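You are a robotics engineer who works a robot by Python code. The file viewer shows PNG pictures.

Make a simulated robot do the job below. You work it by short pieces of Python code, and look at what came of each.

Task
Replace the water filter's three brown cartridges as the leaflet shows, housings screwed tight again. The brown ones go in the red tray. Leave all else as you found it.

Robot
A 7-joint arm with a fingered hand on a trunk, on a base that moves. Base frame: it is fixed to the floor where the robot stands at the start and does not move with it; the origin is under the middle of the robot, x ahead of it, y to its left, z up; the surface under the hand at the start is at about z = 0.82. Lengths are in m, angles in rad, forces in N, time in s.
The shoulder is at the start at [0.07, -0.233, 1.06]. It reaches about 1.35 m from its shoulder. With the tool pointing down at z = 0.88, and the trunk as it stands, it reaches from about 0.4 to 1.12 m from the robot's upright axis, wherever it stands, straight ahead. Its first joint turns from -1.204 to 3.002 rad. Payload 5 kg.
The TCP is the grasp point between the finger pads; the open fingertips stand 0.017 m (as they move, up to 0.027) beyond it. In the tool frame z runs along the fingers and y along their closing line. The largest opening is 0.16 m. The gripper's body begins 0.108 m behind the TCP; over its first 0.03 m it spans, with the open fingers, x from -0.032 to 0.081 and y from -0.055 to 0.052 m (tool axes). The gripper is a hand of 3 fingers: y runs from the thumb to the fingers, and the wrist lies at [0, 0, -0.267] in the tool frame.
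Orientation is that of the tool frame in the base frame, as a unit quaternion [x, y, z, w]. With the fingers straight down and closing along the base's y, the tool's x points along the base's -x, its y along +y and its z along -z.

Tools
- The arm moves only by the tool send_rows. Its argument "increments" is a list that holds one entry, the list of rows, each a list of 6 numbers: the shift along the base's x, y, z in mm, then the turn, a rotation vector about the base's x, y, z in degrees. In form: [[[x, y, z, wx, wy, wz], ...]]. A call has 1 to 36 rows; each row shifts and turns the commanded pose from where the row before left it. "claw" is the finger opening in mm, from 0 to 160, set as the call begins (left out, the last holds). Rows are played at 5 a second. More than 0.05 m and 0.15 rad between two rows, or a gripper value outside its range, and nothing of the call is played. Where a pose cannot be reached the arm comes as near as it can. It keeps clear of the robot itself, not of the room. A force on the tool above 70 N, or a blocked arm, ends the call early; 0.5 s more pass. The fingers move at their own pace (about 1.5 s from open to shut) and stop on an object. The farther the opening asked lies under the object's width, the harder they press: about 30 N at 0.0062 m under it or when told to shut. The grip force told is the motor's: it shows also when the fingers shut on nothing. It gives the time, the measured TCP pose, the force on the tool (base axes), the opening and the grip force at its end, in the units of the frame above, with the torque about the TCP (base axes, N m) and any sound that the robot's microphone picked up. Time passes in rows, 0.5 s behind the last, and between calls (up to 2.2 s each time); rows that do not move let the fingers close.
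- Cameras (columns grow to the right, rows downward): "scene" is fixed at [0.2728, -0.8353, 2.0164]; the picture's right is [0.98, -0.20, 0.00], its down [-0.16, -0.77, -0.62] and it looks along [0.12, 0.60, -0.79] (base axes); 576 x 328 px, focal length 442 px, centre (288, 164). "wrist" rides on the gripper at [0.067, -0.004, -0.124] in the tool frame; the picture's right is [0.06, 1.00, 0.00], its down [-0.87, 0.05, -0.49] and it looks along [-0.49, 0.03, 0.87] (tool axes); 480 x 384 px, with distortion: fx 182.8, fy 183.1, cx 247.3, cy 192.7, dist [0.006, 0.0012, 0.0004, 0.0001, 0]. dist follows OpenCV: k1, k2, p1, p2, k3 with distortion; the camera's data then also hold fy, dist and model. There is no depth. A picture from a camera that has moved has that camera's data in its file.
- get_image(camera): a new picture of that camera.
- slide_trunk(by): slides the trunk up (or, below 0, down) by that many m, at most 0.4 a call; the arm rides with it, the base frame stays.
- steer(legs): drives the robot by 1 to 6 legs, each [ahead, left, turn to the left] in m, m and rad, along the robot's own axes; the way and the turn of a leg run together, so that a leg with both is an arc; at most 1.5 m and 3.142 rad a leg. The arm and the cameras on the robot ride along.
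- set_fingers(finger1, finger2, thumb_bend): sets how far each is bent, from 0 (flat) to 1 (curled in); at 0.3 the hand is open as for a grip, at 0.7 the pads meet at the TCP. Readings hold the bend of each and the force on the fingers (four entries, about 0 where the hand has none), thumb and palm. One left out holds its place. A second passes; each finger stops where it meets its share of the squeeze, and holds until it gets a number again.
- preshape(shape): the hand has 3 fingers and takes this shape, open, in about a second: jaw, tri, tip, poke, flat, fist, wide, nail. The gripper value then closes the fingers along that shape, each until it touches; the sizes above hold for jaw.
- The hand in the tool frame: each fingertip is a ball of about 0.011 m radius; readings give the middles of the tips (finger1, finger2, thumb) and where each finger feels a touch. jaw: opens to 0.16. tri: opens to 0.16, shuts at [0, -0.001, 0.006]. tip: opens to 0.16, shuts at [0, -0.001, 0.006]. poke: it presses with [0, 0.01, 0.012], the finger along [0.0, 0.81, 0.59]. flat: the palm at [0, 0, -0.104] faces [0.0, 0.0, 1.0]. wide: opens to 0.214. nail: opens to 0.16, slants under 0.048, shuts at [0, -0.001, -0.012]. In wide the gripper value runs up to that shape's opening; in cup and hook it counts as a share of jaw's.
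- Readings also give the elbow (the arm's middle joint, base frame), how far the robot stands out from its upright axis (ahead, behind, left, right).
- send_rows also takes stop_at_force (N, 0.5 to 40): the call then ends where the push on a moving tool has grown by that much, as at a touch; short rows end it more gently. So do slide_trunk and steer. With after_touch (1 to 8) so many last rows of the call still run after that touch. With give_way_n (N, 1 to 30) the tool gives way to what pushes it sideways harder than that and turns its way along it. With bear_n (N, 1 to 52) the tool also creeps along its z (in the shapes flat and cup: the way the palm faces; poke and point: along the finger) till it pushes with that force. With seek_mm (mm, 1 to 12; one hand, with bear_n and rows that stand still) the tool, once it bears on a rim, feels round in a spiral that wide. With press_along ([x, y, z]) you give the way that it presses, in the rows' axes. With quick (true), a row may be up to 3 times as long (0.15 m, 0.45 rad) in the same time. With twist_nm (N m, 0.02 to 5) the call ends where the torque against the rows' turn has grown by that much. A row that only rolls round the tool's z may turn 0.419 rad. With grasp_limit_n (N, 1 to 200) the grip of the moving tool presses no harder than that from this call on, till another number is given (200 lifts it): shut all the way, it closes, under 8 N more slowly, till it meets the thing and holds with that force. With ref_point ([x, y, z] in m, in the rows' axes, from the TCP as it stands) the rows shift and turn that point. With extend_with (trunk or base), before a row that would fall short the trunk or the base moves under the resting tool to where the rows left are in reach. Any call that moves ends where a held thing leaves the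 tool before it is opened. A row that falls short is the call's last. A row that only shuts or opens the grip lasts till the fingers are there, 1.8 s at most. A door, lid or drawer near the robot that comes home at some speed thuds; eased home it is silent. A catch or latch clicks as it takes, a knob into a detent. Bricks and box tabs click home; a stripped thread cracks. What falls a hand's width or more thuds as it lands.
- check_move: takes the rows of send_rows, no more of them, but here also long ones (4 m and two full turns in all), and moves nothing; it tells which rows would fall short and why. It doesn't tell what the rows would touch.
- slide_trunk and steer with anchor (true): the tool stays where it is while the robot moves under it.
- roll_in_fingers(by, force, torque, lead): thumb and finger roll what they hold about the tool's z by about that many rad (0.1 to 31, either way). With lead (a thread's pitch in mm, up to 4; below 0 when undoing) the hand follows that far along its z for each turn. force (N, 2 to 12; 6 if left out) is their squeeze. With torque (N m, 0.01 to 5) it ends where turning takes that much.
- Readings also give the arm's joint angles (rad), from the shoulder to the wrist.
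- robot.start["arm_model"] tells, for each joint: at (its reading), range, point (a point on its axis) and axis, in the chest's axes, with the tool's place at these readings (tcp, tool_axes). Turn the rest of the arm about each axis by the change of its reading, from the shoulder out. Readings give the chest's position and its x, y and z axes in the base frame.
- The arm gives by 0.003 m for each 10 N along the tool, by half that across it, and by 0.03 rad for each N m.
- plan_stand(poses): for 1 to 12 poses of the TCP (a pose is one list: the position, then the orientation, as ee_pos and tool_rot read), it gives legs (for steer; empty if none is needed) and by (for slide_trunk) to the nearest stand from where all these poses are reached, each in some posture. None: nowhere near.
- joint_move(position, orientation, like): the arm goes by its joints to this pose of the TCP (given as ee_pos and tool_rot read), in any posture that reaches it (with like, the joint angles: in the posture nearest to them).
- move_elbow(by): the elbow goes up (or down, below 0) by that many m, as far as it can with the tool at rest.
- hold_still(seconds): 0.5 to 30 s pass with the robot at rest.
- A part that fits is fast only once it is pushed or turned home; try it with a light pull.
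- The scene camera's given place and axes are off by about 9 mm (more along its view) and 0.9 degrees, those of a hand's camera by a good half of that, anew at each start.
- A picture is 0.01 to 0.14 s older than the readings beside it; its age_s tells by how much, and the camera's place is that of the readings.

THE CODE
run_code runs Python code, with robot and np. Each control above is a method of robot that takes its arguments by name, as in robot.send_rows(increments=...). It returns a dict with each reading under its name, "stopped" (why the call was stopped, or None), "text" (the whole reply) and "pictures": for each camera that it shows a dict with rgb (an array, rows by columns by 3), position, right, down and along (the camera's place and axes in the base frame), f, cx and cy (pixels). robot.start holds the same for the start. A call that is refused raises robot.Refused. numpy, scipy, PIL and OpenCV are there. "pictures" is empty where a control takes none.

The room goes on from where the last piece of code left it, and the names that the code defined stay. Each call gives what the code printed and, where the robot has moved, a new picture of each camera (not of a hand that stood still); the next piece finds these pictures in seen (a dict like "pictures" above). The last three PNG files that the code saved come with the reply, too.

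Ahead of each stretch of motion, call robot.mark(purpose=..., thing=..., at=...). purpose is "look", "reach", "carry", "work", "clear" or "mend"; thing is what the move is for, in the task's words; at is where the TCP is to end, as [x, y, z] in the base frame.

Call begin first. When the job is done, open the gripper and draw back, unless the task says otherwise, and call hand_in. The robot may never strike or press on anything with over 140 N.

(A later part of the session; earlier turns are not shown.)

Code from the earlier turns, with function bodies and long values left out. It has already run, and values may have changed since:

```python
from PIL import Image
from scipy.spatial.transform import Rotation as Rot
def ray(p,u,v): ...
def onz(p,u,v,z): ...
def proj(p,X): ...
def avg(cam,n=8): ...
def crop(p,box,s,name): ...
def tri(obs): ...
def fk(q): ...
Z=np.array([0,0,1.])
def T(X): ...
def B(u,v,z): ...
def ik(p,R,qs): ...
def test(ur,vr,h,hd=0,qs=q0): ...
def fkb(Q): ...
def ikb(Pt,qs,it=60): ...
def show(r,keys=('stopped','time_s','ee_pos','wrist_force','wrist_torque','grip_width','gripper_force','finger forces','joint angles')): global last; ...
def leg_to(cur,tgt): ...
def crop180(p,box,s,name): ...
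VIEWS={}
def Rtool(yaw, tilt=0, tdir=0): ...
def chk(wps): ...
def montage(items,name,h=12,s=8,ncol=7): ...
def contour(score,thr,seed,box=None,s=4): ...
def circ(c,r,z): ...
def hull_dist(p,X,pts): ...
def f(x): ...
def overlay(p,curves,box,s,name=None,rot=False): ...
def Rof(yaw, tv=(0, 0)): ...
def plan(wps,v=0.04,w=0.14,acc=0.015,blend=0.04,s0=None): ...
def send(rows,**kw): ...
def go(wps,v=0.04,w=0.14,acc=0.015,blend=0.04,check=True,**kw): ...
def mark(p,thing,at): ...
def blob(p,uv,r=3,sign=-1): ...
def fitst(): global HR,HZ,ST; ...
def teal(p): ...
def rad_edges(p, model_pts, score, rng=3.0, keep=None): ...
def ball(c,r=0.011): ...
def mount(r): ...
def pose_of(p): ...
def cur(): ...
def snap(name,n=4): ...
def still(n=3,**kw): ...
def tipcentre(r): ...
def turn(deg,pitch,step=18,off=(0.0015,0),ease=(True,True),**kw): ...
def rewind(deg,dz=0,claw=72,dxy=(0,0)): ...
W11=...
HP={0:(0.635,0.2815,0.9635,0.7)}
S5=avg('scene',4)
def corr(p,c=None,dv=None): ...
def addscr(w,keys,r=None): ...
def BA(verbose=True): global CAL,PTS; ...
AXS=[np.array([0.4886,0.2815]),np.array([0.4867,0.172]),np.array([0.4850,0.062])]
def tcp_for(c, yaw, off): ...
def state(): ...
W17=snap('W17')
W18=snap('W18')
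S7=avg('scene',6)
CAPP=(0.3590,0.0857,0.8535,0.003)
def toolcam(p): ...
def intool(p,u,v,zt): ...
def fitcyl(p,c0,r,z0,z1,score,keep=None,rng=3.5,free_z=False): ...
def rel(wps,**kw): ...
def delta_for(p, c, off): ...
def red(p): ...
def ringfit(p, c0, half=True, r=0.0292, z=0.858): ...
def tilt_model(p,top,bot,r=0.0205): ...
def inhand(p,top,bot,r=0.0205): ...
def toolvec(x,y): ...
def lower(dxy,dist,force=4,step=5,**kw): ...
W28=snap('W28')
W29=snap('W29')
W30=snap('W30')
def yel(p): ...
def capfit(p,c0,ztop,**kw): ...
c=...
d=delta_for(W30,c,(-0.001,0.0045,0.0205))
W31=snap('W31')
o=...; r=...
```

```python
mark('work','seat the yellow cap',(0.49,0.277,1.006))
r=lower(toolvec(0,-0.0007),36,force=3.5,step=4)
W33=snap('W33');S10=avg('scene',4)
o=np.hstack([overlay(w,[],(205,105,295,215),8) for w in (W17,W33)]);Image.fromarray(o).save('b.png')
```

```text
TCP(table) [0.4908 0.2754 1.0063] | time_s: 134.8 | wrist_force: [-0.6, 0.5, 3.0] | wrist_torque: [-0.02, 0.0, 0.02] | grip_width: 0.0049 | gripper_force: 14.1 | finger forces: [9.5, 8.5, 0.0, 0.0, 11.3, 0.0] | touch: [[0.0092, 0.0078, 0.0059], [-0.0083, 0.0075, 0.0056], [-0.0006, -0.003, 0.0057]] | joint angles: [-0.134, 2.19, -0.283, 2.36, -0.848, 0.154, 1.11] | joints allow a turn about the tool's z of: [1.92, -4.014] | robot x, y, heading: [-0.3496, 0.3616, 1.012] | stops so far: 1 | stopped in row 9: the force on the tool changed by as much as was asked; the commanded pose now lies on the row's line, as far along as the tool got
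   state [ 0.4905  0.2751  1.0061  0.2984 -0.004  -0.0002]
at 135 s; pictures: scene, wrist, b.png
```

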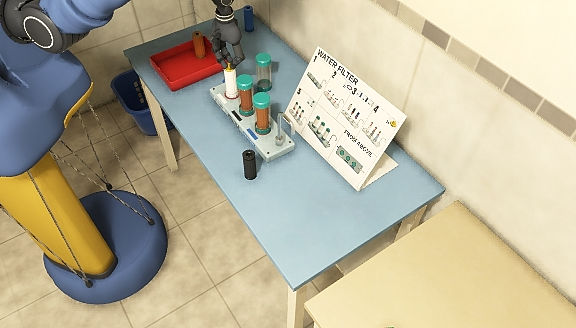

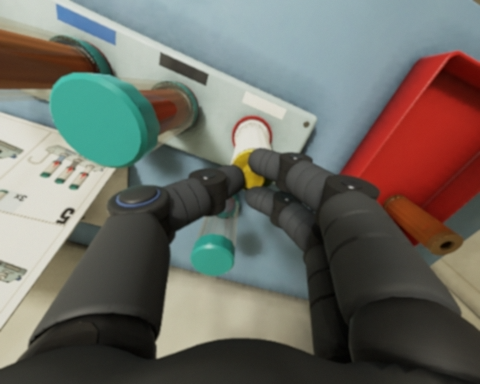

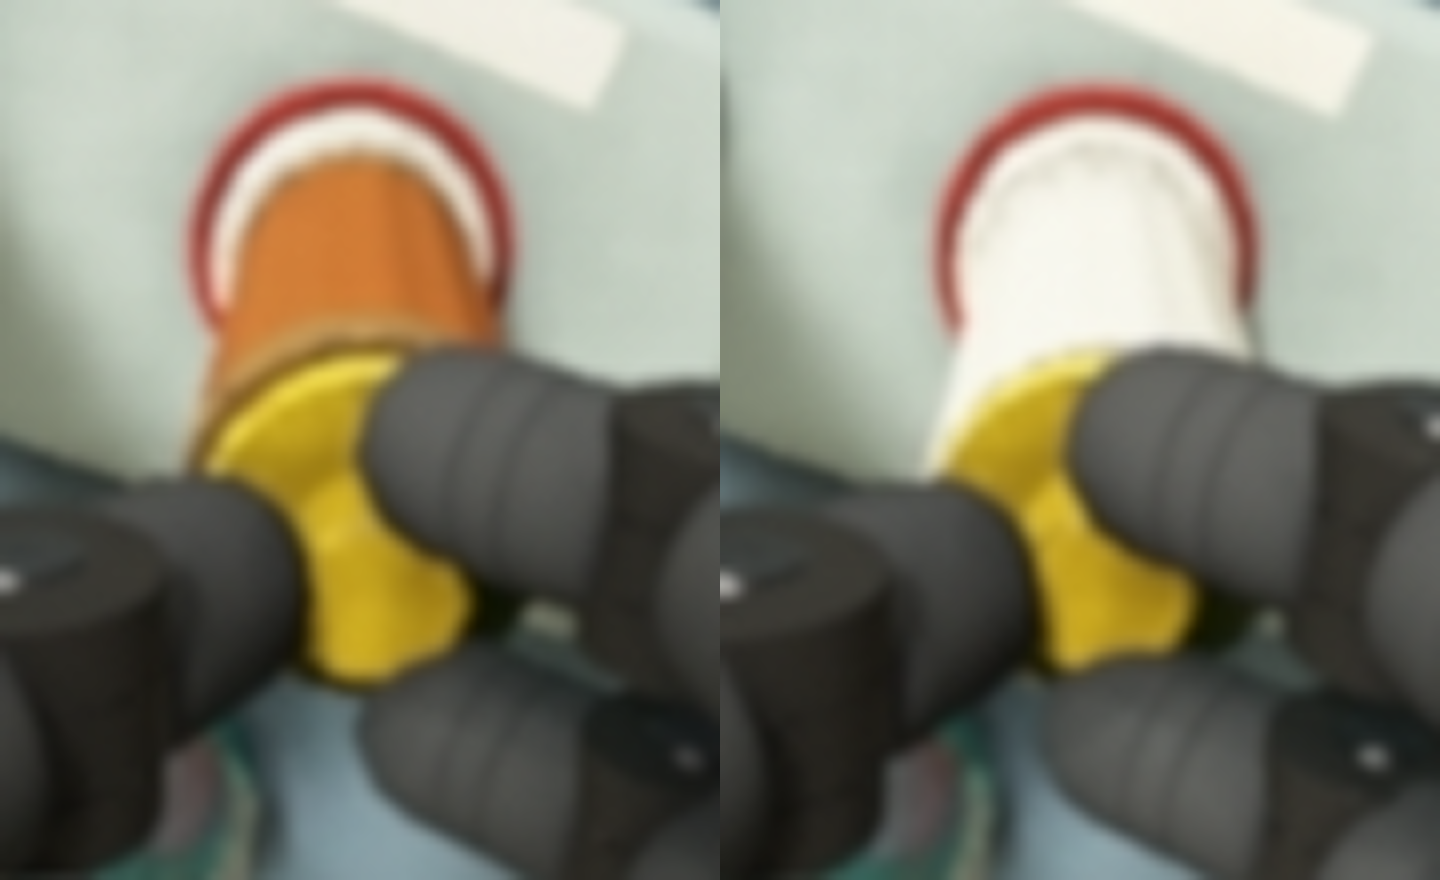

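```python
mark('clear','yellow cap',(0.49,0.277,1.04))
r=still(1,claw=30)
h=HP[0]
mark('reach','housing of the white stage',(h[0],h[1],h[2]))
r=go([(0.4905,0.276,1.045,0.3),(h[0],h[1],1.045,1.6),(h[0],h[1],1.0,1.8)],v=0.035,acc=0.012,blend=0.03,claw=76)
W34=snap('W34');S11=avg('scene',4)
c,b,e,n=fitcyl(W34,B(h[0],h[1],0),0.0281,0.9675-0.0214,0.9675,teal(W34));print(T(c),b,e,n,'tool',Rot.from_quat(W34['q']).inv().apply(c-W34['ee']))
for w,z in (('W5',1.0065),('W6',1.0065),('W12',0.9675)):
    p=VIEWS[w];cc,b,e,n=fitcyl(p,p['ee'],0.0281,z-0.0214,z,teal(p));print(w,T(cc),round(b,2),round(e,2),n,'tool',Rot.from_quat(p['q']).inv().apply(cc-p['ee']))
overlay(W34,[circ(c,0.0281,0.9675)],(130,0,370,220),4,'a.png')
o=np.hstack([overlay(w,[],(210,40,290,105),9) for w in (S5,S11)]);Image.fromarray(o).save('c.png')
```

```text
TCP(table) [0.4907 0.2755 1.0059] | time_s: 136.1 | wrist_force: [0.4, 0.4, -0.1] | mean force: [0.32, 0.24, 0.71] | wrist_torque: [0.04, -0.02, 0.03] | grip_width: 0.0306 | gripper_force: 0.0 | finger forces: [0.1, 0.0, 0.0, 0.0, 0.1, 0.0] | joint angles: [-0.133, 2.189, -0.284, 2.36, -0.846, 0.152, 1.11] | joints allow a turn about the tool's z of: [1.92, -4.014] | robot x, y, heading: [-0.3496, 0.3616, 1.012] | stops so far: 1
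   state [ 0.4904  0.2751  1.0057  0.2986 -0.004   0.0004]
TCP(table) [0.6348 0.2827 1.0012] | time_s: 139.6 | wrist_force: [-0.4, -0.8, -0.7] | wrist_torque: [0.02, -0.01, 0.0] | grip_width: 0.0746 | gripper_force: 0.1 | finger forces: [0.0, 0.1, 0.0, 0.1, 0.0, 0.0] | joint angles: [-0.391, 2.311, -0.211, 2.044, -0.67, 0.323, -0.489] | joints allow a turn about the tool's z of: [3.665, -2.618] | robot x, y, heading: [-0.3496, 0.3616, 1.012] | stops so far: 1
   state [ 0.6347  0.2822  1.0011  1.8015 -0.0026  0.0001]
[0.6332 0.2805 0.9675] 0.05323143478907443 0.614169835890381 98 tool [0.0009 0.0017 0.0334]
W5 [0.4875 0.2814 1.0065] 0.18 0.84 120 tool [ 0.0003 -0.0026 -0.0033]
W6 [0.4888 0.2805 1.0065] 0.07 1.2 120 tool [ 0.0002 -0.0005 -0.0039]
W12 [0.6333 0.2816 0.9675] -0.05 0.53 121 tool [ 0.0008  0.0007 -0.0038]
at 140 s; pictures: scene, wrist, a.png, c.png
```

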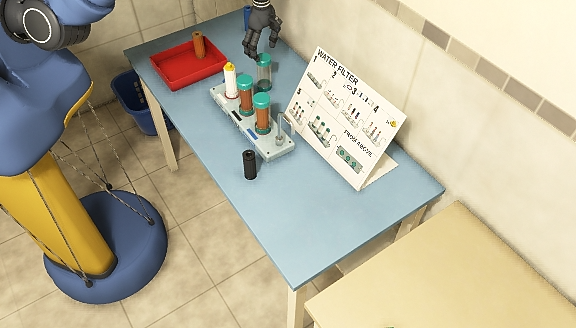

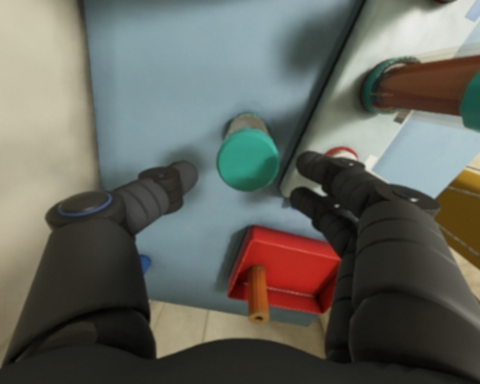

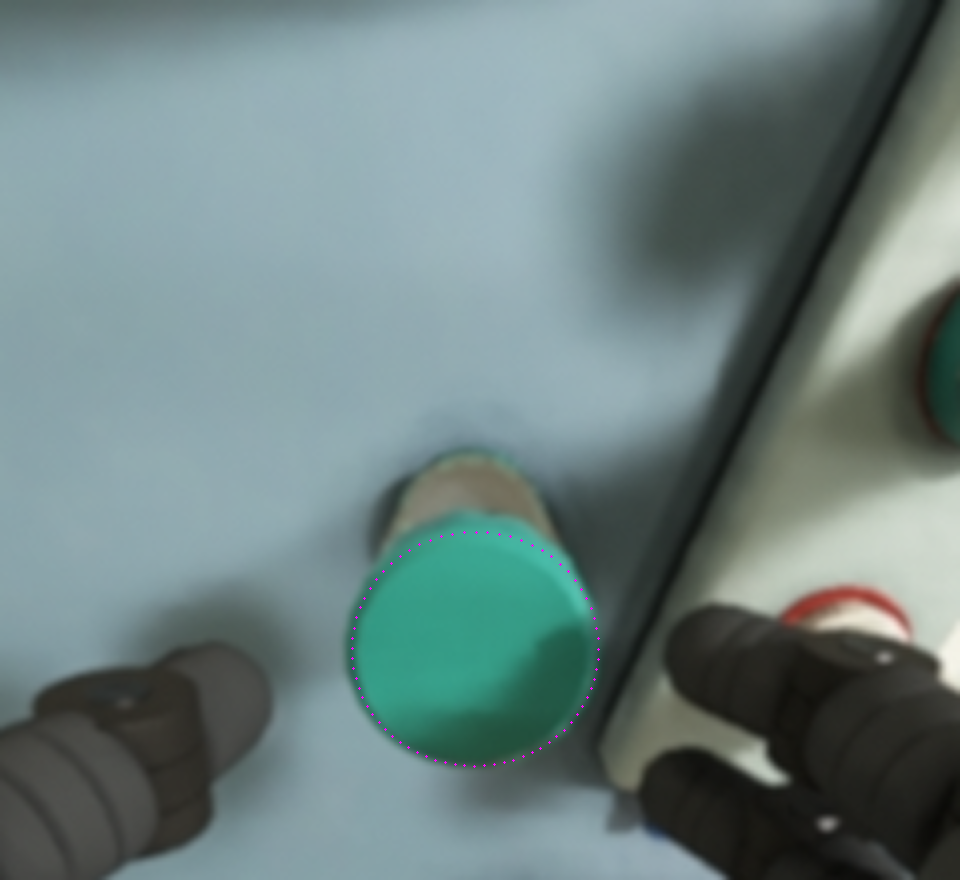

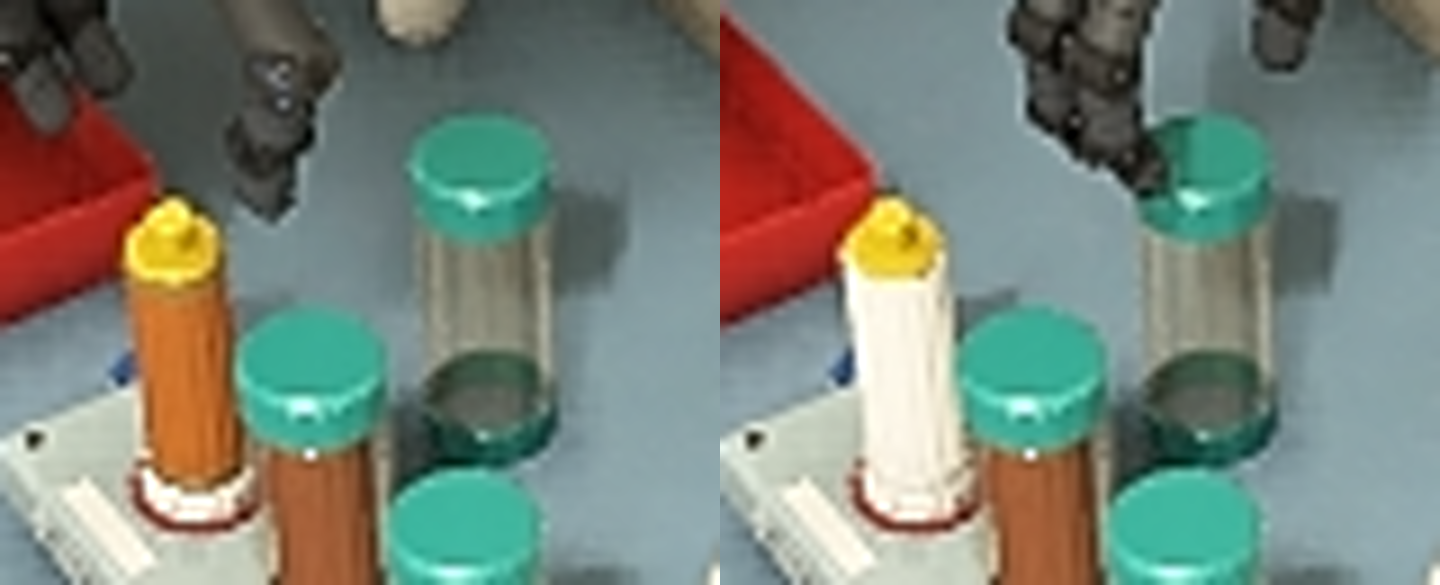

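```python
d=delta_for(W34,c,(0.0005,0.0007,-0.004));print(d)
r=rel([d],v=0.016,acc=0.007,check=False)
r=still(1,claw=38,grasp_limit_n=200);print(r['fingertips'],tipcentre(r))
W35=snap('W35')
mark('carry','housing of the white stage',(0.4886,0.2815,1.012))
s=state()
r=go([(s[0],s[1],1.0,1.85),(s[0]-0.01,s[1],1.165,2.8),(0.4886,0.2815,1.175,4.0),(0.4886,0.2815,1.155,4.15)],v=0.035,acc=0.012,blend=0.04)
W36=snap('W36');S11=avg('scene',4)
o=np.hstack([overlay(w,[],(205,95,295,220),6) for w in (W11,W35,W36)]);Image.fromarray(o).save('a.png')
o=np.hstack([overlay(w,[],(205,15,265,105),9) for w in (S11,)]);Image.fromarray(o).save('c.png')
```

```text
[-0.0009 -0.0006 -0.0374]
TCP(table) [0.6319 0.2808 0.9623] | time_s: 141.0 | wrist_force: [0.5, -0.3, 0.0] | wrist_torque: [0.04, -0.04, 0.01] | grip_width: 0.0746 | gripper_force: 0.1 | finger forces: [0.0, 0.1, 0.1, 0.1, 0.0, 0.0] | joint angles: [-0.457, 2.279, -0.192, 2.037, -0.653, 0.267, -0.487] | joints allow a turn about the tool's z of: [3.665, -2.618] | robot x, y, heading: [-0.3496, 0.3616, 1.012] | stops so far: 1
   state [ 0.632   0.2809  0.9627  1.8009 -0.0024 -0.0001]
TCP(table) [0.6332 0.281  0.9609] | time_s: 142.2 | wrist_force: [0.4, 1.1, 0.3] | mean force: [0.05, -0.18, 0.01] | wrist_torque: [0.01, 0.0, 0.03] | grip_width: 0.0492 | gripper_force: 30.1 | finger forces: [15.7, 12.7, 0.1, 0.0, 27.9, 0.1] | touch: [[0.014, 0.0295, 0.0063], [-0.0126, 0.0284, 0.0058], [0.0012, -0.0256, 0.0054]] | joint angles: [-0.459, 2.279, -0.192, 2.037, -0.653, 0.267, -0.489] | joints allow a turn about the tool's z of: [3.665, -2.618] | robot x, y, heading: [-0.3496, 0.3616, 1.012] | stops so far: 1
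   state [ 0.6333  0.2812  0.9619  1.8    -0.0042  0.0019]
[[0.0159, 0.0366, 0.0062], [-0.0148, 0.0346, 0.0064], [0.0003, -0.0348, 0.0036]] (array([0.0027, 0.0021]), np.float64(0.03695261980223575))
TCP(table) [0.4913 0.2816 1.1553] | time_s: 146.5 | wrist_force: [0.3, 0.8, -1.0] | wrist_torque: [-0.03, 0.01, -0.01] | grip_width: 0.0492 | gripper_force: 29.4 | finger forces: [15.7, 13.3, 0.0, 0.0, 28.5, 0.0] | touch: [[0.0132, 0.0291, 0.0063], [-0.0129, 0.0279, 0.0063], [0.0015, -0.0258, 0.0052]] | joint angles: [0.117, 2.307, -0.222, 2.344, -0.974, 0.464, -2.749] | joints allow a turn about the tool's z of: [5.76, -0.175] | robot x, y, heading: [-0.3496, 0.3616, 1.012] | stops so far: 1
   state [ 0.4903  0.2813  1.1553  4.1486 -0.0079  0.0085]
at 147 s; pictures: scene, wrist, a.png, c.png
```

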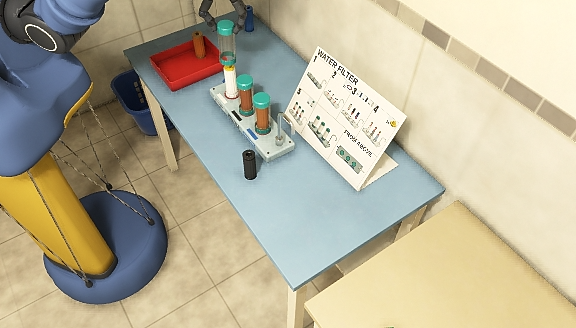

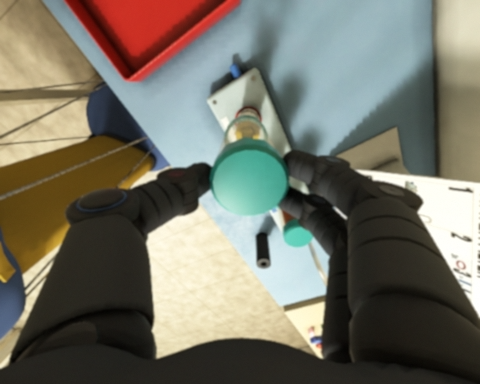

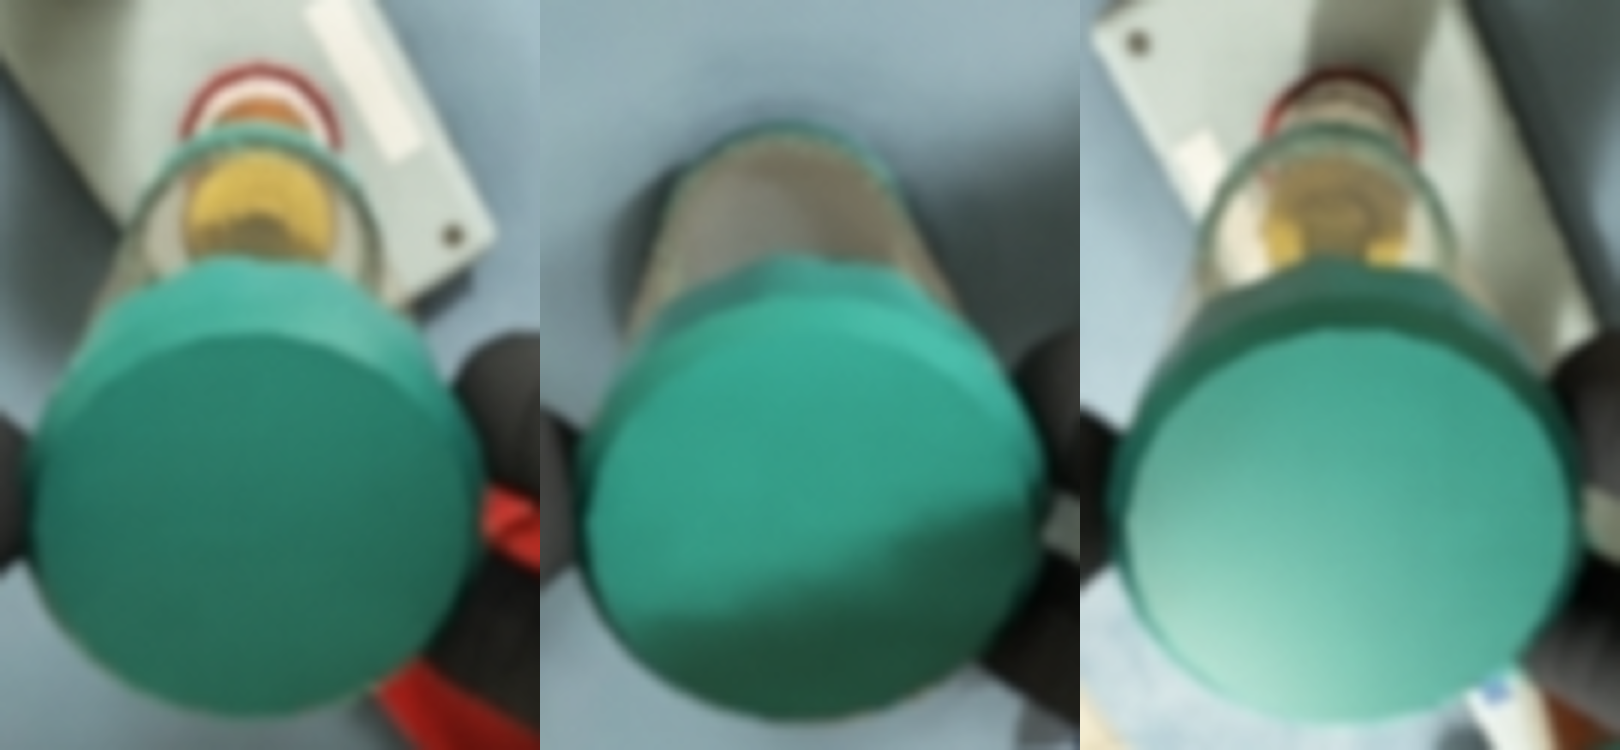

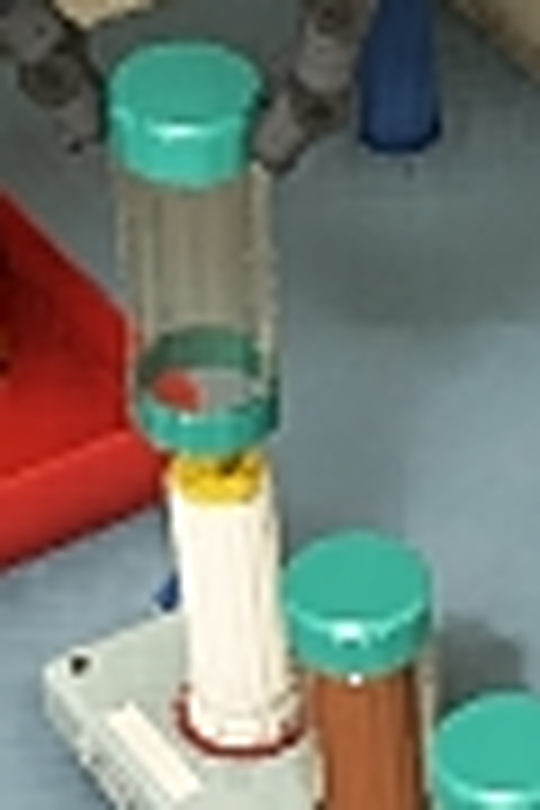

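```python
def tview(p):
    q=toolcam(p);q['done']=True;return q
_corr=corr
def corr(p,c=None,dv=None): return p if p.get('done') else _corr(p,c,dv)
def housing_in_hand(p,ztop=-0.004):
    q=tview(p)
    top,b,e,n=fitcyl(q,(0.001,0.001),0.0285,ztop+0.0214,ztop,teal(p),rng=3)
    bot,b2,e2,n2=fitcyl(q,(0.001,0.0),0.0282,ztop+0.147,ztop+0.133,teal(p),keep=lambda a,b:b[1]<-0.2,rng=2.5)
    return top,bot,(round(e,2),round(e2,2),n2)
for w in ('W6','W7','W8','W10','W11','W12','W35','W36'):
    print(w,*housing_in_hand(VIEWS[w]),'tool tilt',T(Rot.from_quat(VIEWS[w]['q']).apply([0,0,1]))[:2])
c,b,e,n=fitcyl(W36,B(*AXS[0],0),0.0295,0.860,0.861,red(W36),keep=lambda a,b:b[1]<-0.1,rng=3);print(T(c),b,e,n,'tool',Rot.from_quat(W36['q']).inv().apply(c-W36['ee']))
ims=[]
for w in ('W8','W11','W36'):
    top,bot,_=housing_in_hand(VIEWS[w]);ims.append(overlay(tview(VIEWS[w]),[circ(top,0.0285,top[2]),circ(bot,0.0282,bot[2]),circ(bot,0.0282,bot[2]+0.014)],(205,95,295,220),6))
Image.fromarray(np.hstack(ims)).save('a.png')
```

```text
W6 [ 0.0003 -0.0004 -0.0039] [ 0.0026 -0.001   0.129 ] (1.09, 0.4, 9) tool tilt [ 0.0011 -0.0057]
W7 [ 0.0009 -0.0006 -0.0039] [ 0.0013 -0.0007  0.129 ] (0.85, 0.51, 18) tool tilt [-0.0024  0.0005]
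W8 [ 0.     -0.0005 -0.0041] [ 0.0035 -0.0005  0.129 ] (0.85, 0.21, 12) tool tilt [-0.0032 -0.0113]
W10 [ 0.0006  0.001  -0.004 ] [0.0022 0.0002 0.129 ] (0.82, 0.66, 24) tool tilt [-0.0049  0.009 ]
W11 [ 0.0005  0.0004 -0.0039] [ 0.0017 -0.0005  0.129 ] (0.76, 0.73, 26) tool tilt [0.0037 0.0008]
W12 [ 0.0004  0.0006 -0.0039] [ 0.0037 -0.0013  0.129 ] (0.54, 0.6, 26) tool tilt [-0.0003  0.0039]
W35 [ 0.0001  0.0024 -0.004 ] [ 0.0023 -0.0007  0.129 ] (1.14, 0.84, 25) tool tilt [-0.0042  0.0019]
W36 [-0.0007  0.0015 -0.0041] [ 0.0017 -0.0021  0.129 ] (1.09, 0.48, 23) tool tilt [-0.0079  0.0085]
[0.4883 0.2831 0.861 ] 0.04058411693884901 0.1985059413044577 21 tool [0.0004 0.0014 0.2944]
at 147 s; pictures: a.png
```

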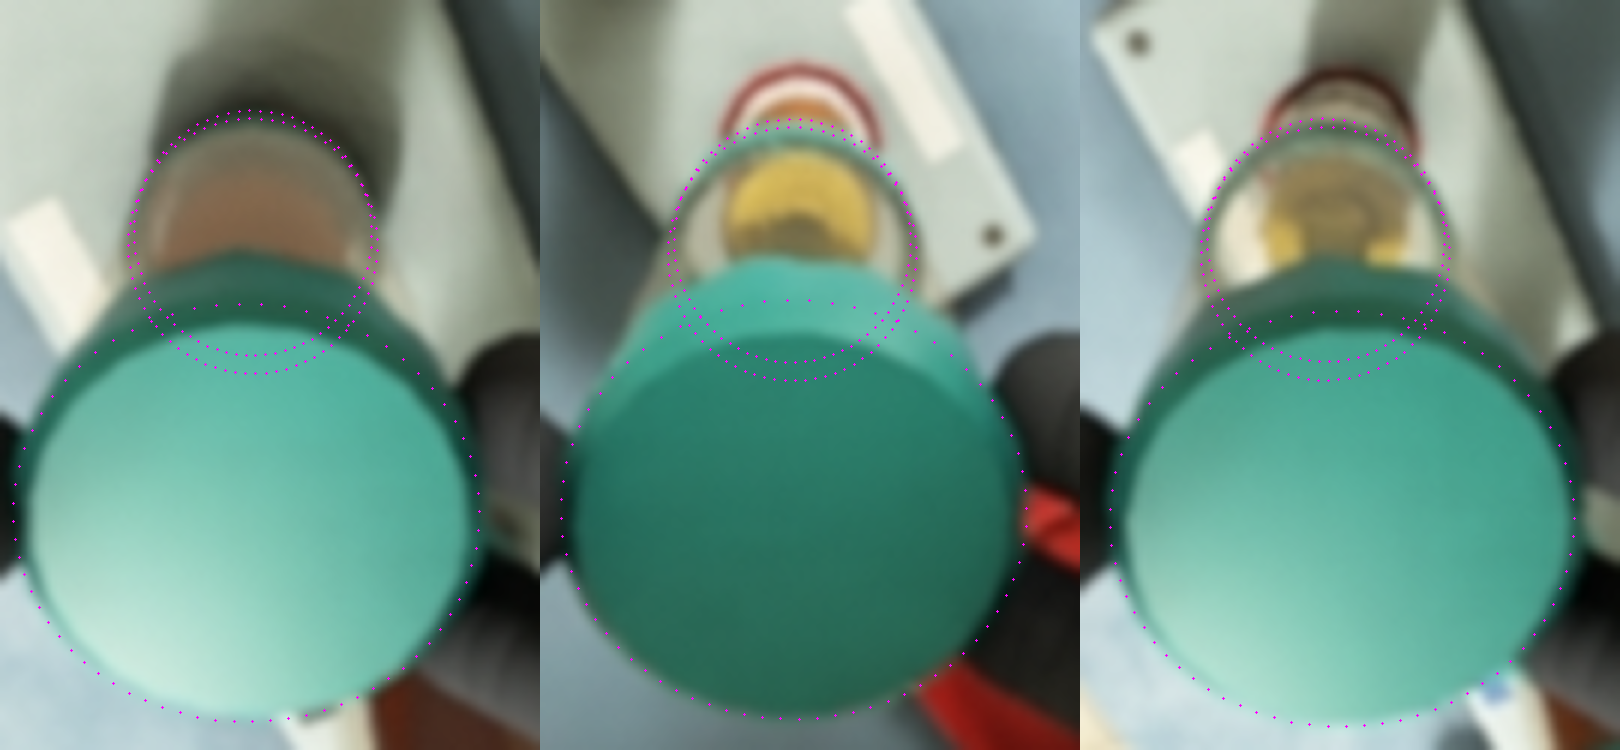

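```python
t=tcp_for((0.4888,0.282),4.15,(-0.0005,0.0015));tv=(0.0175,-0.011)
r=go([(t[0],t[1],1.145,4.15,*tv),(t[0],t[1],1.112,4.15,*tv)],v=0.008,acc=0.004,blend=0.004,check=False,stop_at_force=4)
if not r['stopped']:
    r=send([[0,0,-8,0,0,0],[0,0,-14,0,0,0],[0,0,-18,0,0,0],[0,0,-18,0,0,0],[0,0,-12,0,0,0],[0,0,-6,0,0,0]])
W37=snap('W37');S11=avg('scene',4)
top,bot,e=housing_in_hand(W37);print(top,bot,e)
ims=[overlay(tview(VIEWS[w]),[],(205,95,295,220),6) for w in ('W8','W37')]
ims.append(overlay(S11,[],(205,30,265,113),9)[:747]);ims=[i[:747] for i in ims]
Image.fromarray(np.hstack(ims)).save('a.png')
```

```text
TCP(table) [0.4875 0.2831 1.1115] | time_s: 148.9 | wrist_force: [-1.1, -0.2, -1.1] | wrist_torque: [0.01, 0.0, 0.01] | grip_width: 0.049 | gripper_force: 29.8 | finger forces: [15.8, 13.5, 0.0, 0.0, 28.5, 0.1] | touch: [[0.0149, 0.0296, 0.0055], [-0.0137, 0.0282, 0.0055], [0.0013, -0.0271, 0.005]] | joint angles: [0.054, 2.267, -0.223, 2.381, -0.96, 0.342, -2.712] | joints allow a turn about the tool's z of: [5.76, -0.175] | robot x, y, heading: [-0.3496, 0.3616, 1.012] | stops so far: 1
   state [ 0.4873  0.2827  1.1123  4.1454  0.0154 -0.009 ]
TCP(table) [0.4861 0.2831 1.037 ] | time_s: 150.7 | wrist_force: [0.2, -0.1, -1.5] | wrist_torque: [-0.01, 0.03, -0.03] | grip_width: 0.049 | gripper_force: 29.7 | finger forces: [15.7, 13.5, 0.1, 0.0, 28.5, 0.0] | touch: [[0.0138, 0.0293, 0.0056], [-0.0133, 0.0272, 0.0053], [0.003, -0.0278, 0.0048]] | joint angles: [-0.077, 2.183, -0.236, 2.388, -0.923, 0.178, -2.705] | joints allow a turn about the tool's z of: [5.76, -0.175] | robot x, y, heading: [-0.3496, 0.3616, 1.012] | stops so far: 1
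   state [ 0.4864  0.2826  1.0365  4.1455  0.0178 -0.0096]
[-0.0008  0.001  -0.0041] [ 0.0017 -0.0006  0.129 ] (0.99, 0.13, 17)
at 151 s; pictures: scene, wrist, a.png
```

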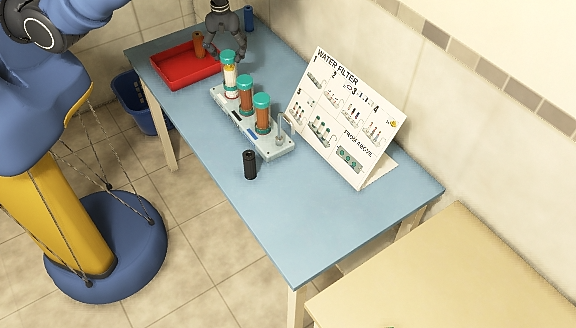

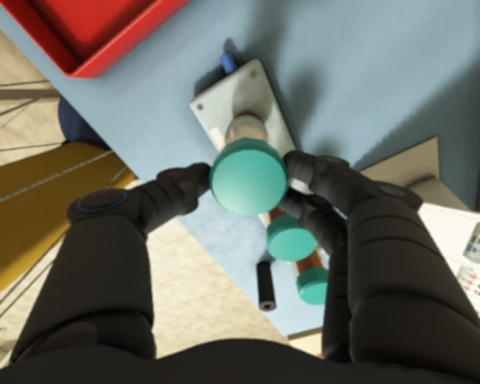

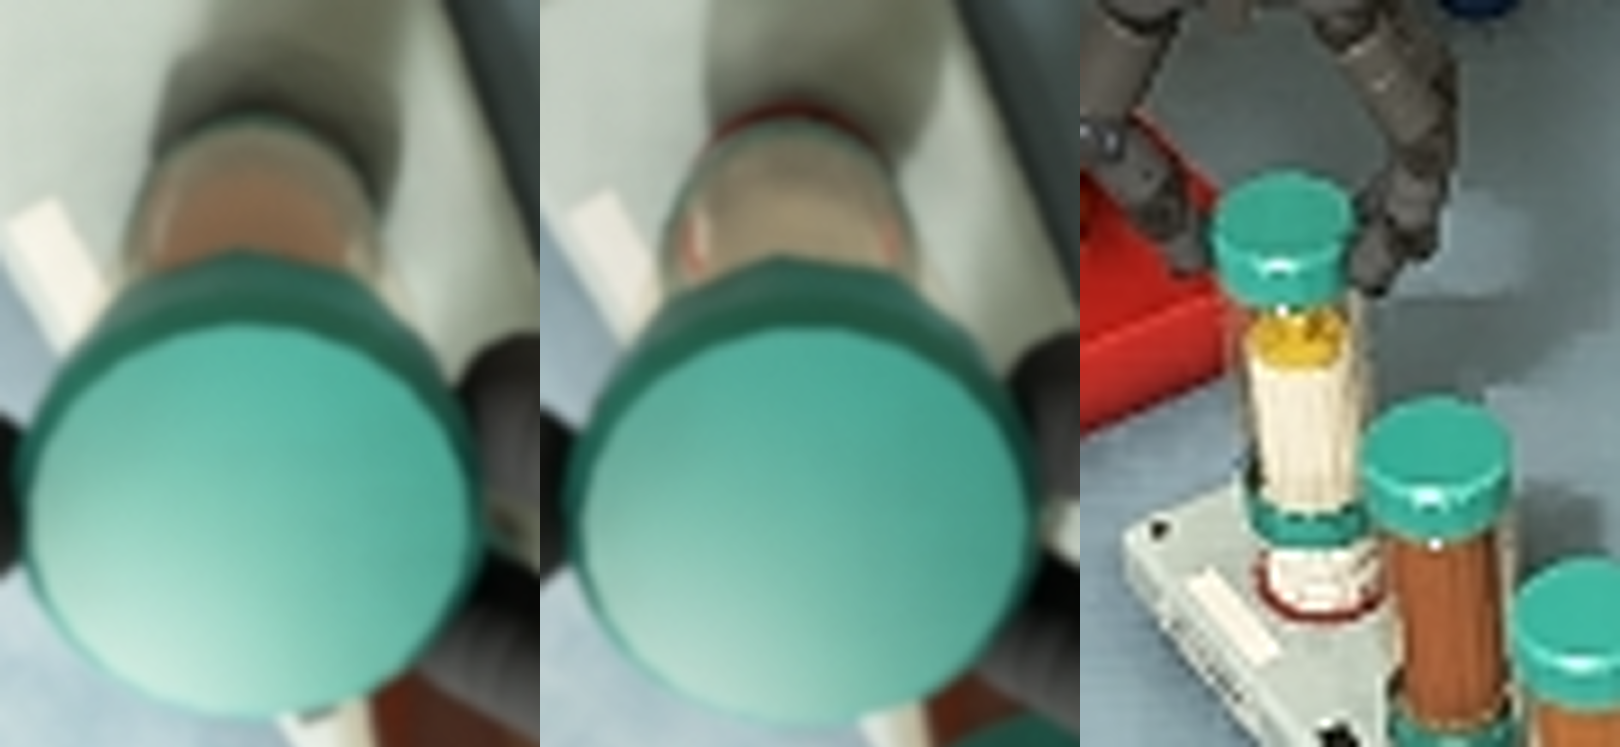

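```python
c,b,e,n=fitcyl(W37,B(*AXS[0],0),0.0295,0.860,0.861,red(W37),keep=lambda a,b:b[1]<-0.6,rng=3);print(T(c),b,e,n,'tool',Rot.from_quat(W37['q']).inv().apply(c-W37['ee']))
mark('work','screw on the housing of the white stage',(0.4886,0.2815,1.001))
r=lower(B(0.0007,0,0),34,force=5,step=4)
W38=snap('W38');S11=avg('scene',4)
top,bot,e=housing_in_hand(W38);print(top,bot,e)
ims=[overlay(tview(VIEWS[w]),[],(205,95,295,220),6) for w in ('W8','W38')]
ims.append(overlay(S11,[],(205,30,265,113),9)[:747]);ims=[i[:747] for i in ims]
Image.fromarray(np.hstack(ims)).save('a.png')
```

```text
[0.4898 0.282  0.861 ] 0.016226448068310723 0.23187042318127832 17 tool [ 0.0014 -0.0009  0.175 ]
TCP(table) [0.4851 0.2821 1.0103] | time_s: 153.0 | wrist_force: [-0.6, -1.9, -0.1] | wrist_torque: [0.01, 0.07, -0.05] | grip_width: 0.0492 | gripper_force: 29.9 | finger forces: [15.9, 13.8, 0.1, 0.0, 30.0, 0.0] | touch: [[0.0137, 0.028, 0.006], [-0.0129, 0.027, 0.0059], [0.0014, -0.0281, 0.0047]] | joint angles: [-0.127, 2.15, -0.234, 2.379, -0.916, 0.126, -2.71] | joints allow a turn about the tool's z of: [5.76, -0.175] | robot x, y, heading: [-0.3496, 0.3616, 1.012] | stops so far: 1 | stopped in row 9: the force on the tool changed by as much as was asked; the commanded pose now lies on the row's line, as far along as the tool got
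   state [ 0.4853  0.2822  1.0102  4.1451  0.0159 -0.0088]
[-0.0009  0.0007 -0.0041] [ 0.0019 -0.0007  0.129 ] (0.98, 0.28, 16)
at 153 s; pictures: scene, wrist, a.png
```

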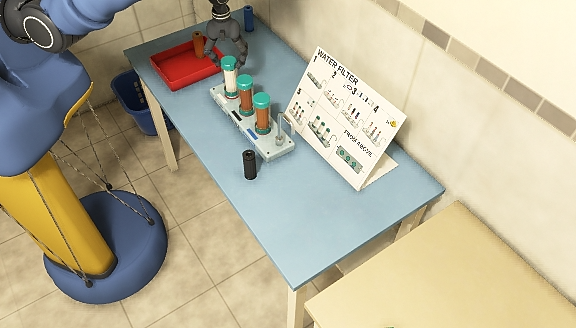

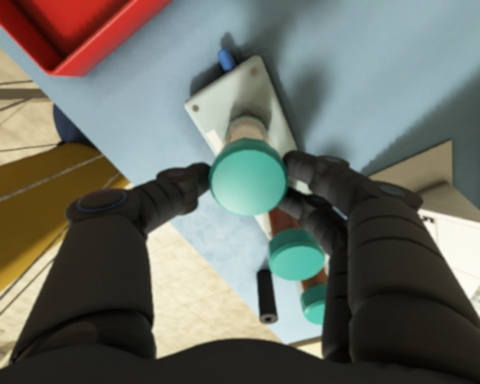

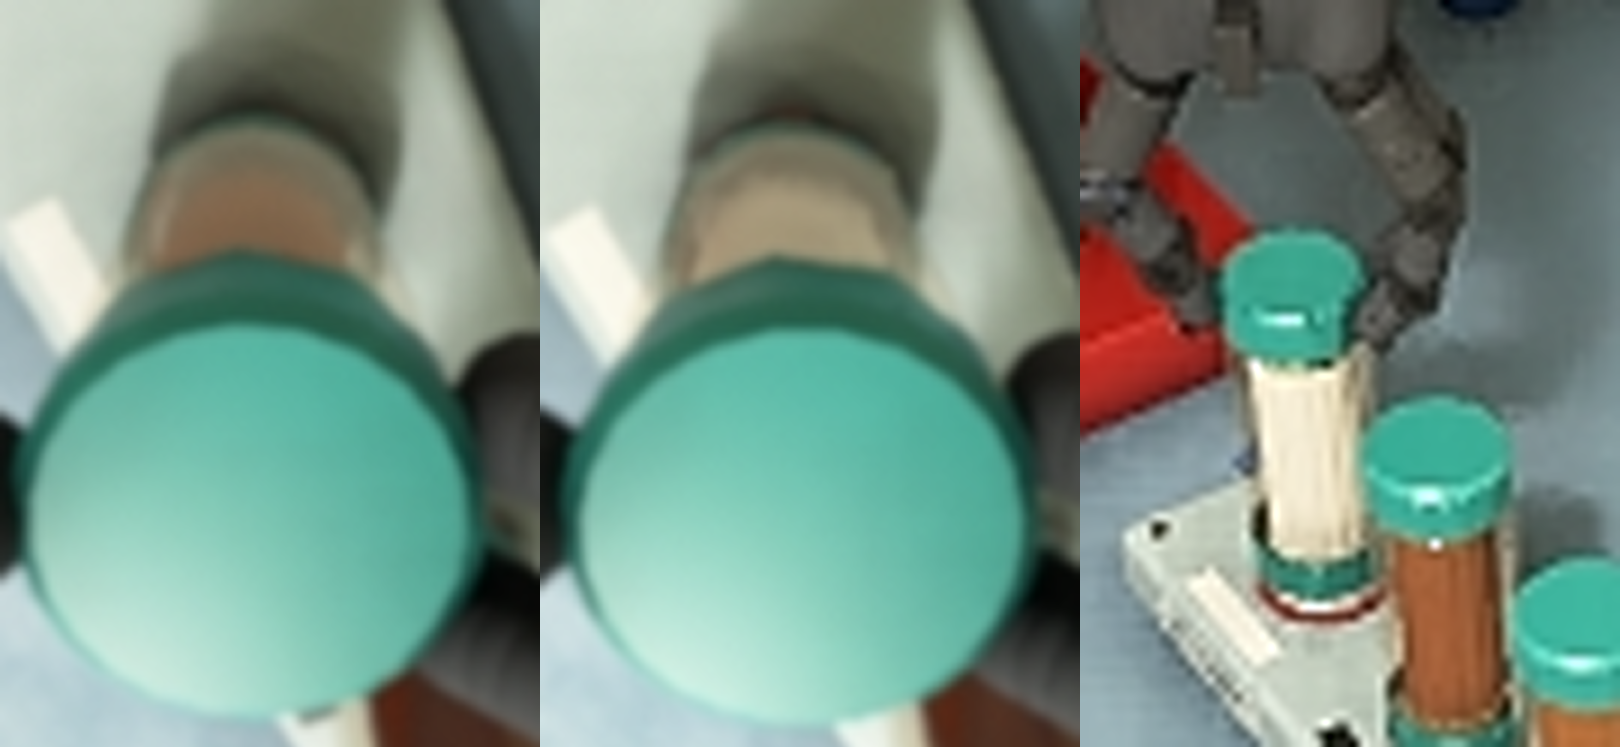

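```python
d=B(0.002,0,-0.0012)*1000;w=np.degrees(np.cross(-Z,B(-0.011,0.003,0)))
r=send([list(d/2)+list(w/2)]*2)
r=turn(-320,3.0,step=18,off=(-0.0005,0.0005),twist_nm=0.5);print(tipcentre(r))
W39=snap('W39');S11=avg('scene',4)
top,bot,e=housing_in_hand(W39);print(top,bot,e)
ims=[overlay(tview(VIEWS[w]),[],(205,95,295,220),6) for w in ('W9','W39')]
ims.append(overlay(S11,[],(205,30,265,113),9)[:747]);ims=[i[:747] for i in ims]
Image.fromarray(np.hstack(ims)).save('a.png')
```

```text
TCP(table) [0.4853 0.2824 1.0101] | time_s: 153.5 | wrist_force: [-3.9, -7.7, 3.9] | wrist_torque: [-0.01, 0.05, -0.01] | grip_width: 0.0493 | gripper_force: 29.8 | finger forces: [15.2, 14.2, 0.0, 0.0, 31.9, 0.1] | touch: [[0.0132, 0.0281, 0.006], [-0.0132, 0.0271, 0.0063], [0.0018, -0.0266, 0.0054]] | joint angles: [-0.133, 2.15, -0.229, 2.375, -0.918, 0.131, -2.712] | joints allow a turn about the tool's z of: [5.76, -0.175] | robot x, y, heading: [-0.3496, 0.3616, 1.012] | stops so far: 1
   state [ 0.4861  0.2825  1.01    4.1474  0.0113 -0.01  ]
TCP(table) [0.4877 0.2804 1.0075] | time_s: 157.7 | wrist_force: [-1.3, -9.7, 5.7] | wrist_torque: [-0.1, 0.1, 0.01] | grip_width: 0.0495 | gripper_force: 30.3 | finger forces: [14.6, 14.0, 0.1, 0.0, 33.4, 0.1] | touch: [[0.0127, 0.0282, 0.0057], [-0.0125, 0.0258, 0.0052], [0.0011, -0.0287, 0.0044]] | joint angles: [-0.047, 1.957, -0.164, 2.365, -1.152, 0.11, 2.841] | joints allow a turn about the tool's z of: [0.175, -5.76] | robot x, y, heading: [-0.3496, 0.3616, 1.012] | stops so far: 1
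   state [ 0.488   0.2812  1.0069 -1.4349  0.0091  0.002 ]
(array([0.0017, 0.0006]), np.float64(0.03691297220612315))
[-0.0008 -0.0001 -0.004 ] [ 0.0016 -0.0003  0.129 ] (1.19, 0.22, 18)
at 158 s; pictures: scene, wrist, a.png
```

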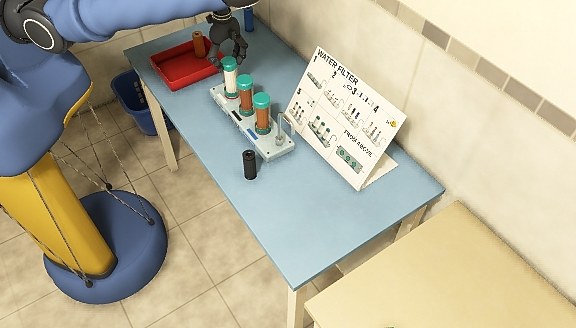

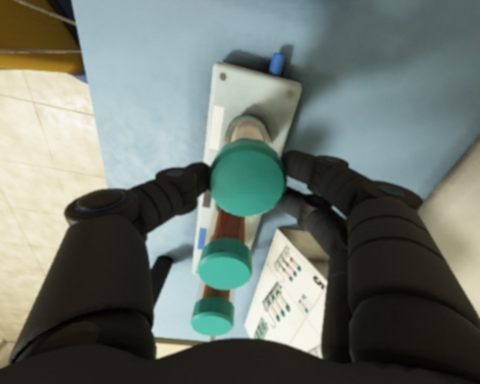

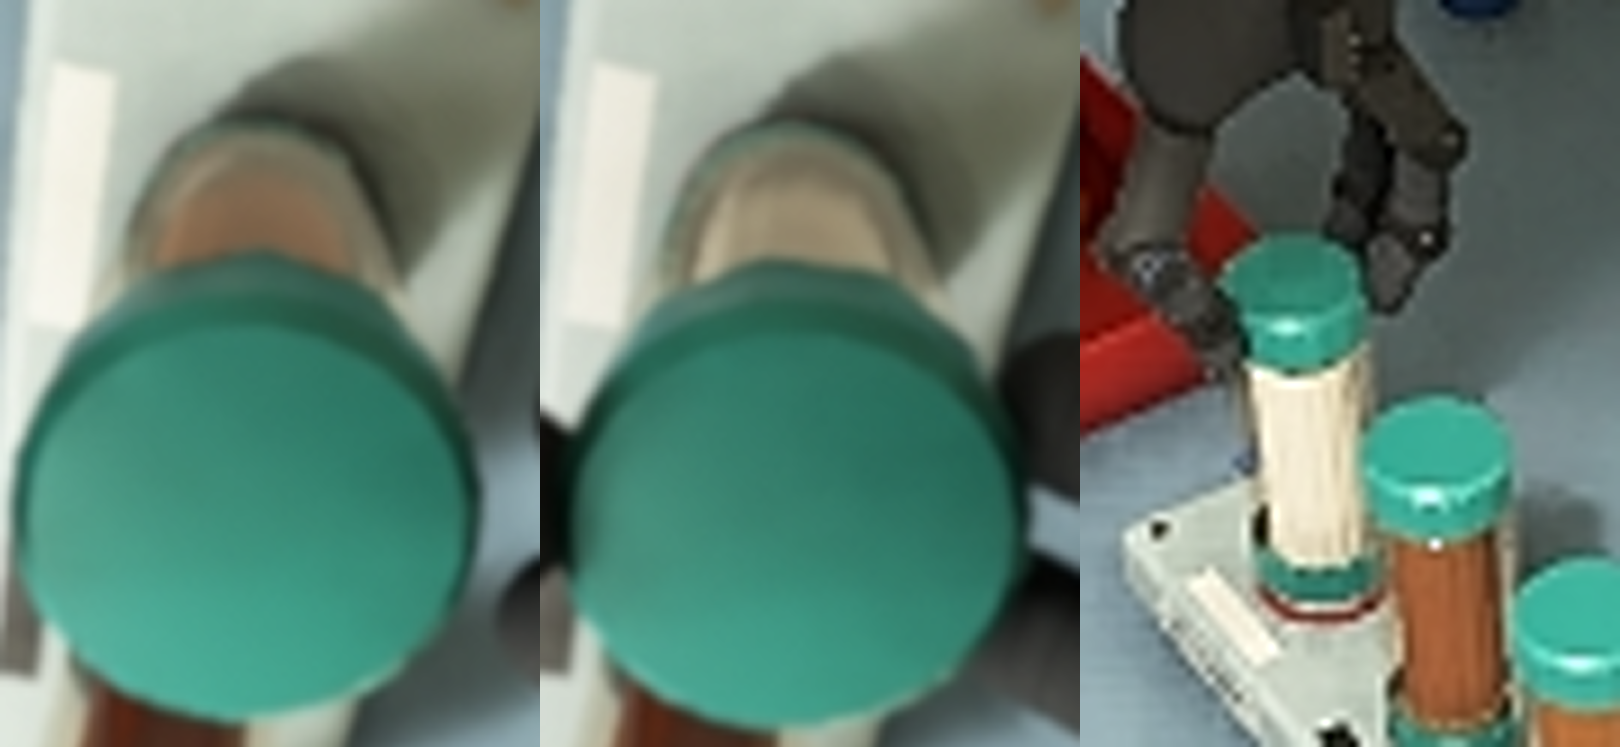

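```python
def rewind(deg,dz=0,claw=72,dxy=(0,0),dtilt=(0,0)):
    n=int(np.ceil(abs(deg)/23))+1
    pr=np.ones(n);pr[0]=0.5;pr[-1]=0.5;pr=pr/pr.sum()
    d=B(dxy[0],dxy[1],dz)*1000;w=np.degrees(np.cross(-Z,B(dtilt[0],dtilt[1],0)))
    rows=[[float(x) for x in np.r_[d/2,w/2]]]*2+[[0,0,0,0,0,float(a*deg)] for a in pr]
    return send(rows,claw=claw)
def turn(deg,pitch,step=20,off=(0.0,0),pre=(0,0,0),**kw):
    n=int(np.ceil(abs(deg)/step))+1
    pr=np.ones(n);pr[0]=0.3;pr[1]=0.7;pr[-1]=0.4;pr[-2]=0.8
    while abs(deg)/pr.sum()>23.5: pr=np.r_[pr[:2],1,pr[2:]]
    pr=pr/pr.sum()*deg
    rows=[[0,0,float(a/360*pitch),0,0,float(a)] for a in pr]
    for j in range(3): rows[0][j]+=float(pre[j])
    p,R=cur();ref=R.apply([off[0],off[1],0])
    return send(rows,ref_point=[float(a) for a in ref],**kw)
def ease(r,k=0.15,dz=0): f=np.array(r['wrist_force']);return (f[0]*k,f[1]*k,dz)
r=rewind(320,dz=0.0015,dxy=(-0.0012,-0.0018),dtilt=(-0.008,-0.004))
r=still(1,claw=38)
r=turn(-320,3.0,pre=ease(r,dz=-0.5),twist_nm=0.5)
```

```text
TCP(table) [0.4878 0.2802 1.0075] | time_s: 161.7 | wrist_force: [-0.7, 0.4, -0.3] | wrist_torque: [0.0, 0.01, 0.0] | grip_width: 0.072 | gripper_force: 0.0 | finger forces: [0.0, 0.0, 0.0, 0.1, 0.0, 0.0] | joint angles: [-0.133, 2.138, -0.23, 2.365, -0.927, 0.145, -2.733] | joints allow a turn about the tool's z of: [5.76, -0.175] | robot x, y, heading: [-0.3496, 0.3616, 1.012] | stops so far: 1
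   state [ 0.488   0.2802  1.0068  4.1555 -0.0043 -0.0068]
TCP(table) [0.4871 0.2818 1.0062] | time_s: 163.0 | wrist_force: [-2.6, 0.5, -0.6] | mean force: [-1.36, 0.29, -0.14] | wrist_torque: [-0.03, -0.03, -0.04] | grip_width: 0.0495 | gripper_force: 29.7 | finger forces: [13.0, 13.4, 0.0, 0.0, 28.8, 0.0] | touch: [[0.0118, 0.0266, 0.006], [-0.0106, 0.0278, 0.0059], [-0.0009, -0.0277, 0.0043]] | joint angles: [-0.134, 2.136, -0.229, 2.365, -0.927, 0.143, -2.726] | joints allow a turn about the tool's z of: [5.76, -0.175] | robot x, y, heading: [-0.3496, 0.3616, 1.012] | stops so far: 1
   state [ 0.4873  0.282   1.0069  4.1514 -0.004  -0.0066]
TCP(table) [0.4872 0.2798 1.0024] | time_s: 166.9 | wrist_force: [2.0, -1.6, 1.7] | wrist_torque: [-0.04, 0.02, 0.02] | grip_width: 0.0495 | gripper_force: 29.9 | finger forces: [14.9, 15.4, 0.0, 0.0, 28.0, 0.0] | touch: [[0.0121, 0.0265, 0.0061], [-0.011, 0.028, 0.0056], [-0.0011, -0.028, 0.004]] | joint angles: [-0.044, 1.948, -0.166, 2.365, -1.159, 0.106, 2.836] | joints allow a turn about the tool's z of: [0.175, -5.76] | robot x, y, heading: [-0.3496, 0.3616, 1.012] | stops so far: 1
   state [ 0.4869  0.28    1.0027 -1.4312  0.0048 -0.0018]
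at 167 s; pictures: scene, wrist
```

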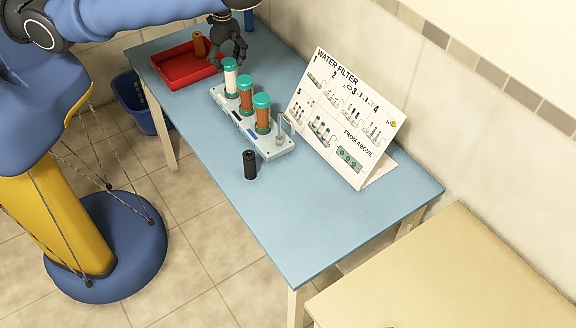

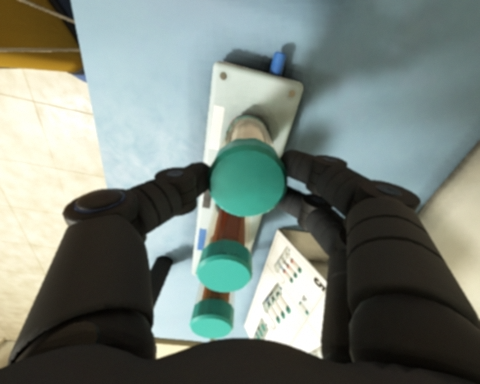

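```python
r=rewind(320,dz=0.0012,dxy=(0.0003,0.0))
r=still(1,claw=38)
r=turn(-320,3.0,pre=ease(r,dz=-0.3),twist_nm=0.35)
```

```text
TCP(table) [0.4874 0.2798 1.0027] | time_s: 171.9 | wrist_force: [-0.4, -0.9, -0.9] | wrist_torque: [0.0, 0.02, 0.0] | grip_width: 0.0712 | gripper_force: 0.1 | finger forces: [0.0, 0.1, 0.0, 0.0, 0.1, 0.0] | joint angles: [-0.136, 2.135, -0.232, 2.365, -0.925, 0.136, -2.735] | joints allow a turn about the tool's z of: [5.76, -0.175] | robot x, y, heading: [-0.3496, 0.3616, 1.012] | stops so far: 1
   state [ 0.488   0.2799  1.0031  4.1572 -0.001  -0.0083]
TCP(table) [0.4871 0.2808 1.0032] | time_s: 173.0 | wrist_force: [-2.2, 0.7, 0.5] | mean force: [-1.09, 0.42, 0.16] | wrist_torque: [0.03, 0.01, 0.03] | grip_width: 0.0494 | gripper_force: 30.3 | finger forces: [12.8, 11.3, 0.0, 0.0, 27.1, 0.0] | touch: [[0.0109, 0.0277, 0.0059], [-0.0111, 0.0276, 0.0057], [0.0001, -0.0266, 0.0038]] | joint angles: [-0.138, 2.135, -0.229, 2.367, -0.925, 0.134, -2.728] | joints allow a turn about the tool's z of: [5.76, -0.175] | robot x, y, heading: [-0.3496, 0.3616, 1.012] | stops so far: 1
   state [ 0.4875  0.2811  1.0039  4.1549 -0.0015 -0.0087]
TCP(table) [0.4868 0.2813 1.    ] | time_s: 177.0 | wrist_force: [1.4, -0.9, 0.7] | wrist_torque: [0.05, -0.04, 0.06] | grip_width: 0.049 | gripper_force: 30.2 | finger forces: [15.4, 14.6, 0.0, 0.0, 28.3, 0.0] | touch: [[0.0109, 0.0282, 0.0057], [-0.0116, 0.0276, 0.006], [0.0001, -0.0263, 0.0038]] | joint angles: [-0.065, 1.955, -0.154, 2.365, -1.155, 0.106, 2.841] | joints allow a turn about the tool's z of: [0.175, -5.76] | robot x, y, heading: [-0.3496, 0.3616, 1.012] | stops so far: 1
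   state [ 0.4872  0.2812  1.0005 -1.4283  0.0044 -0.0063]
at 177 s; pictures: scene, wrist
```

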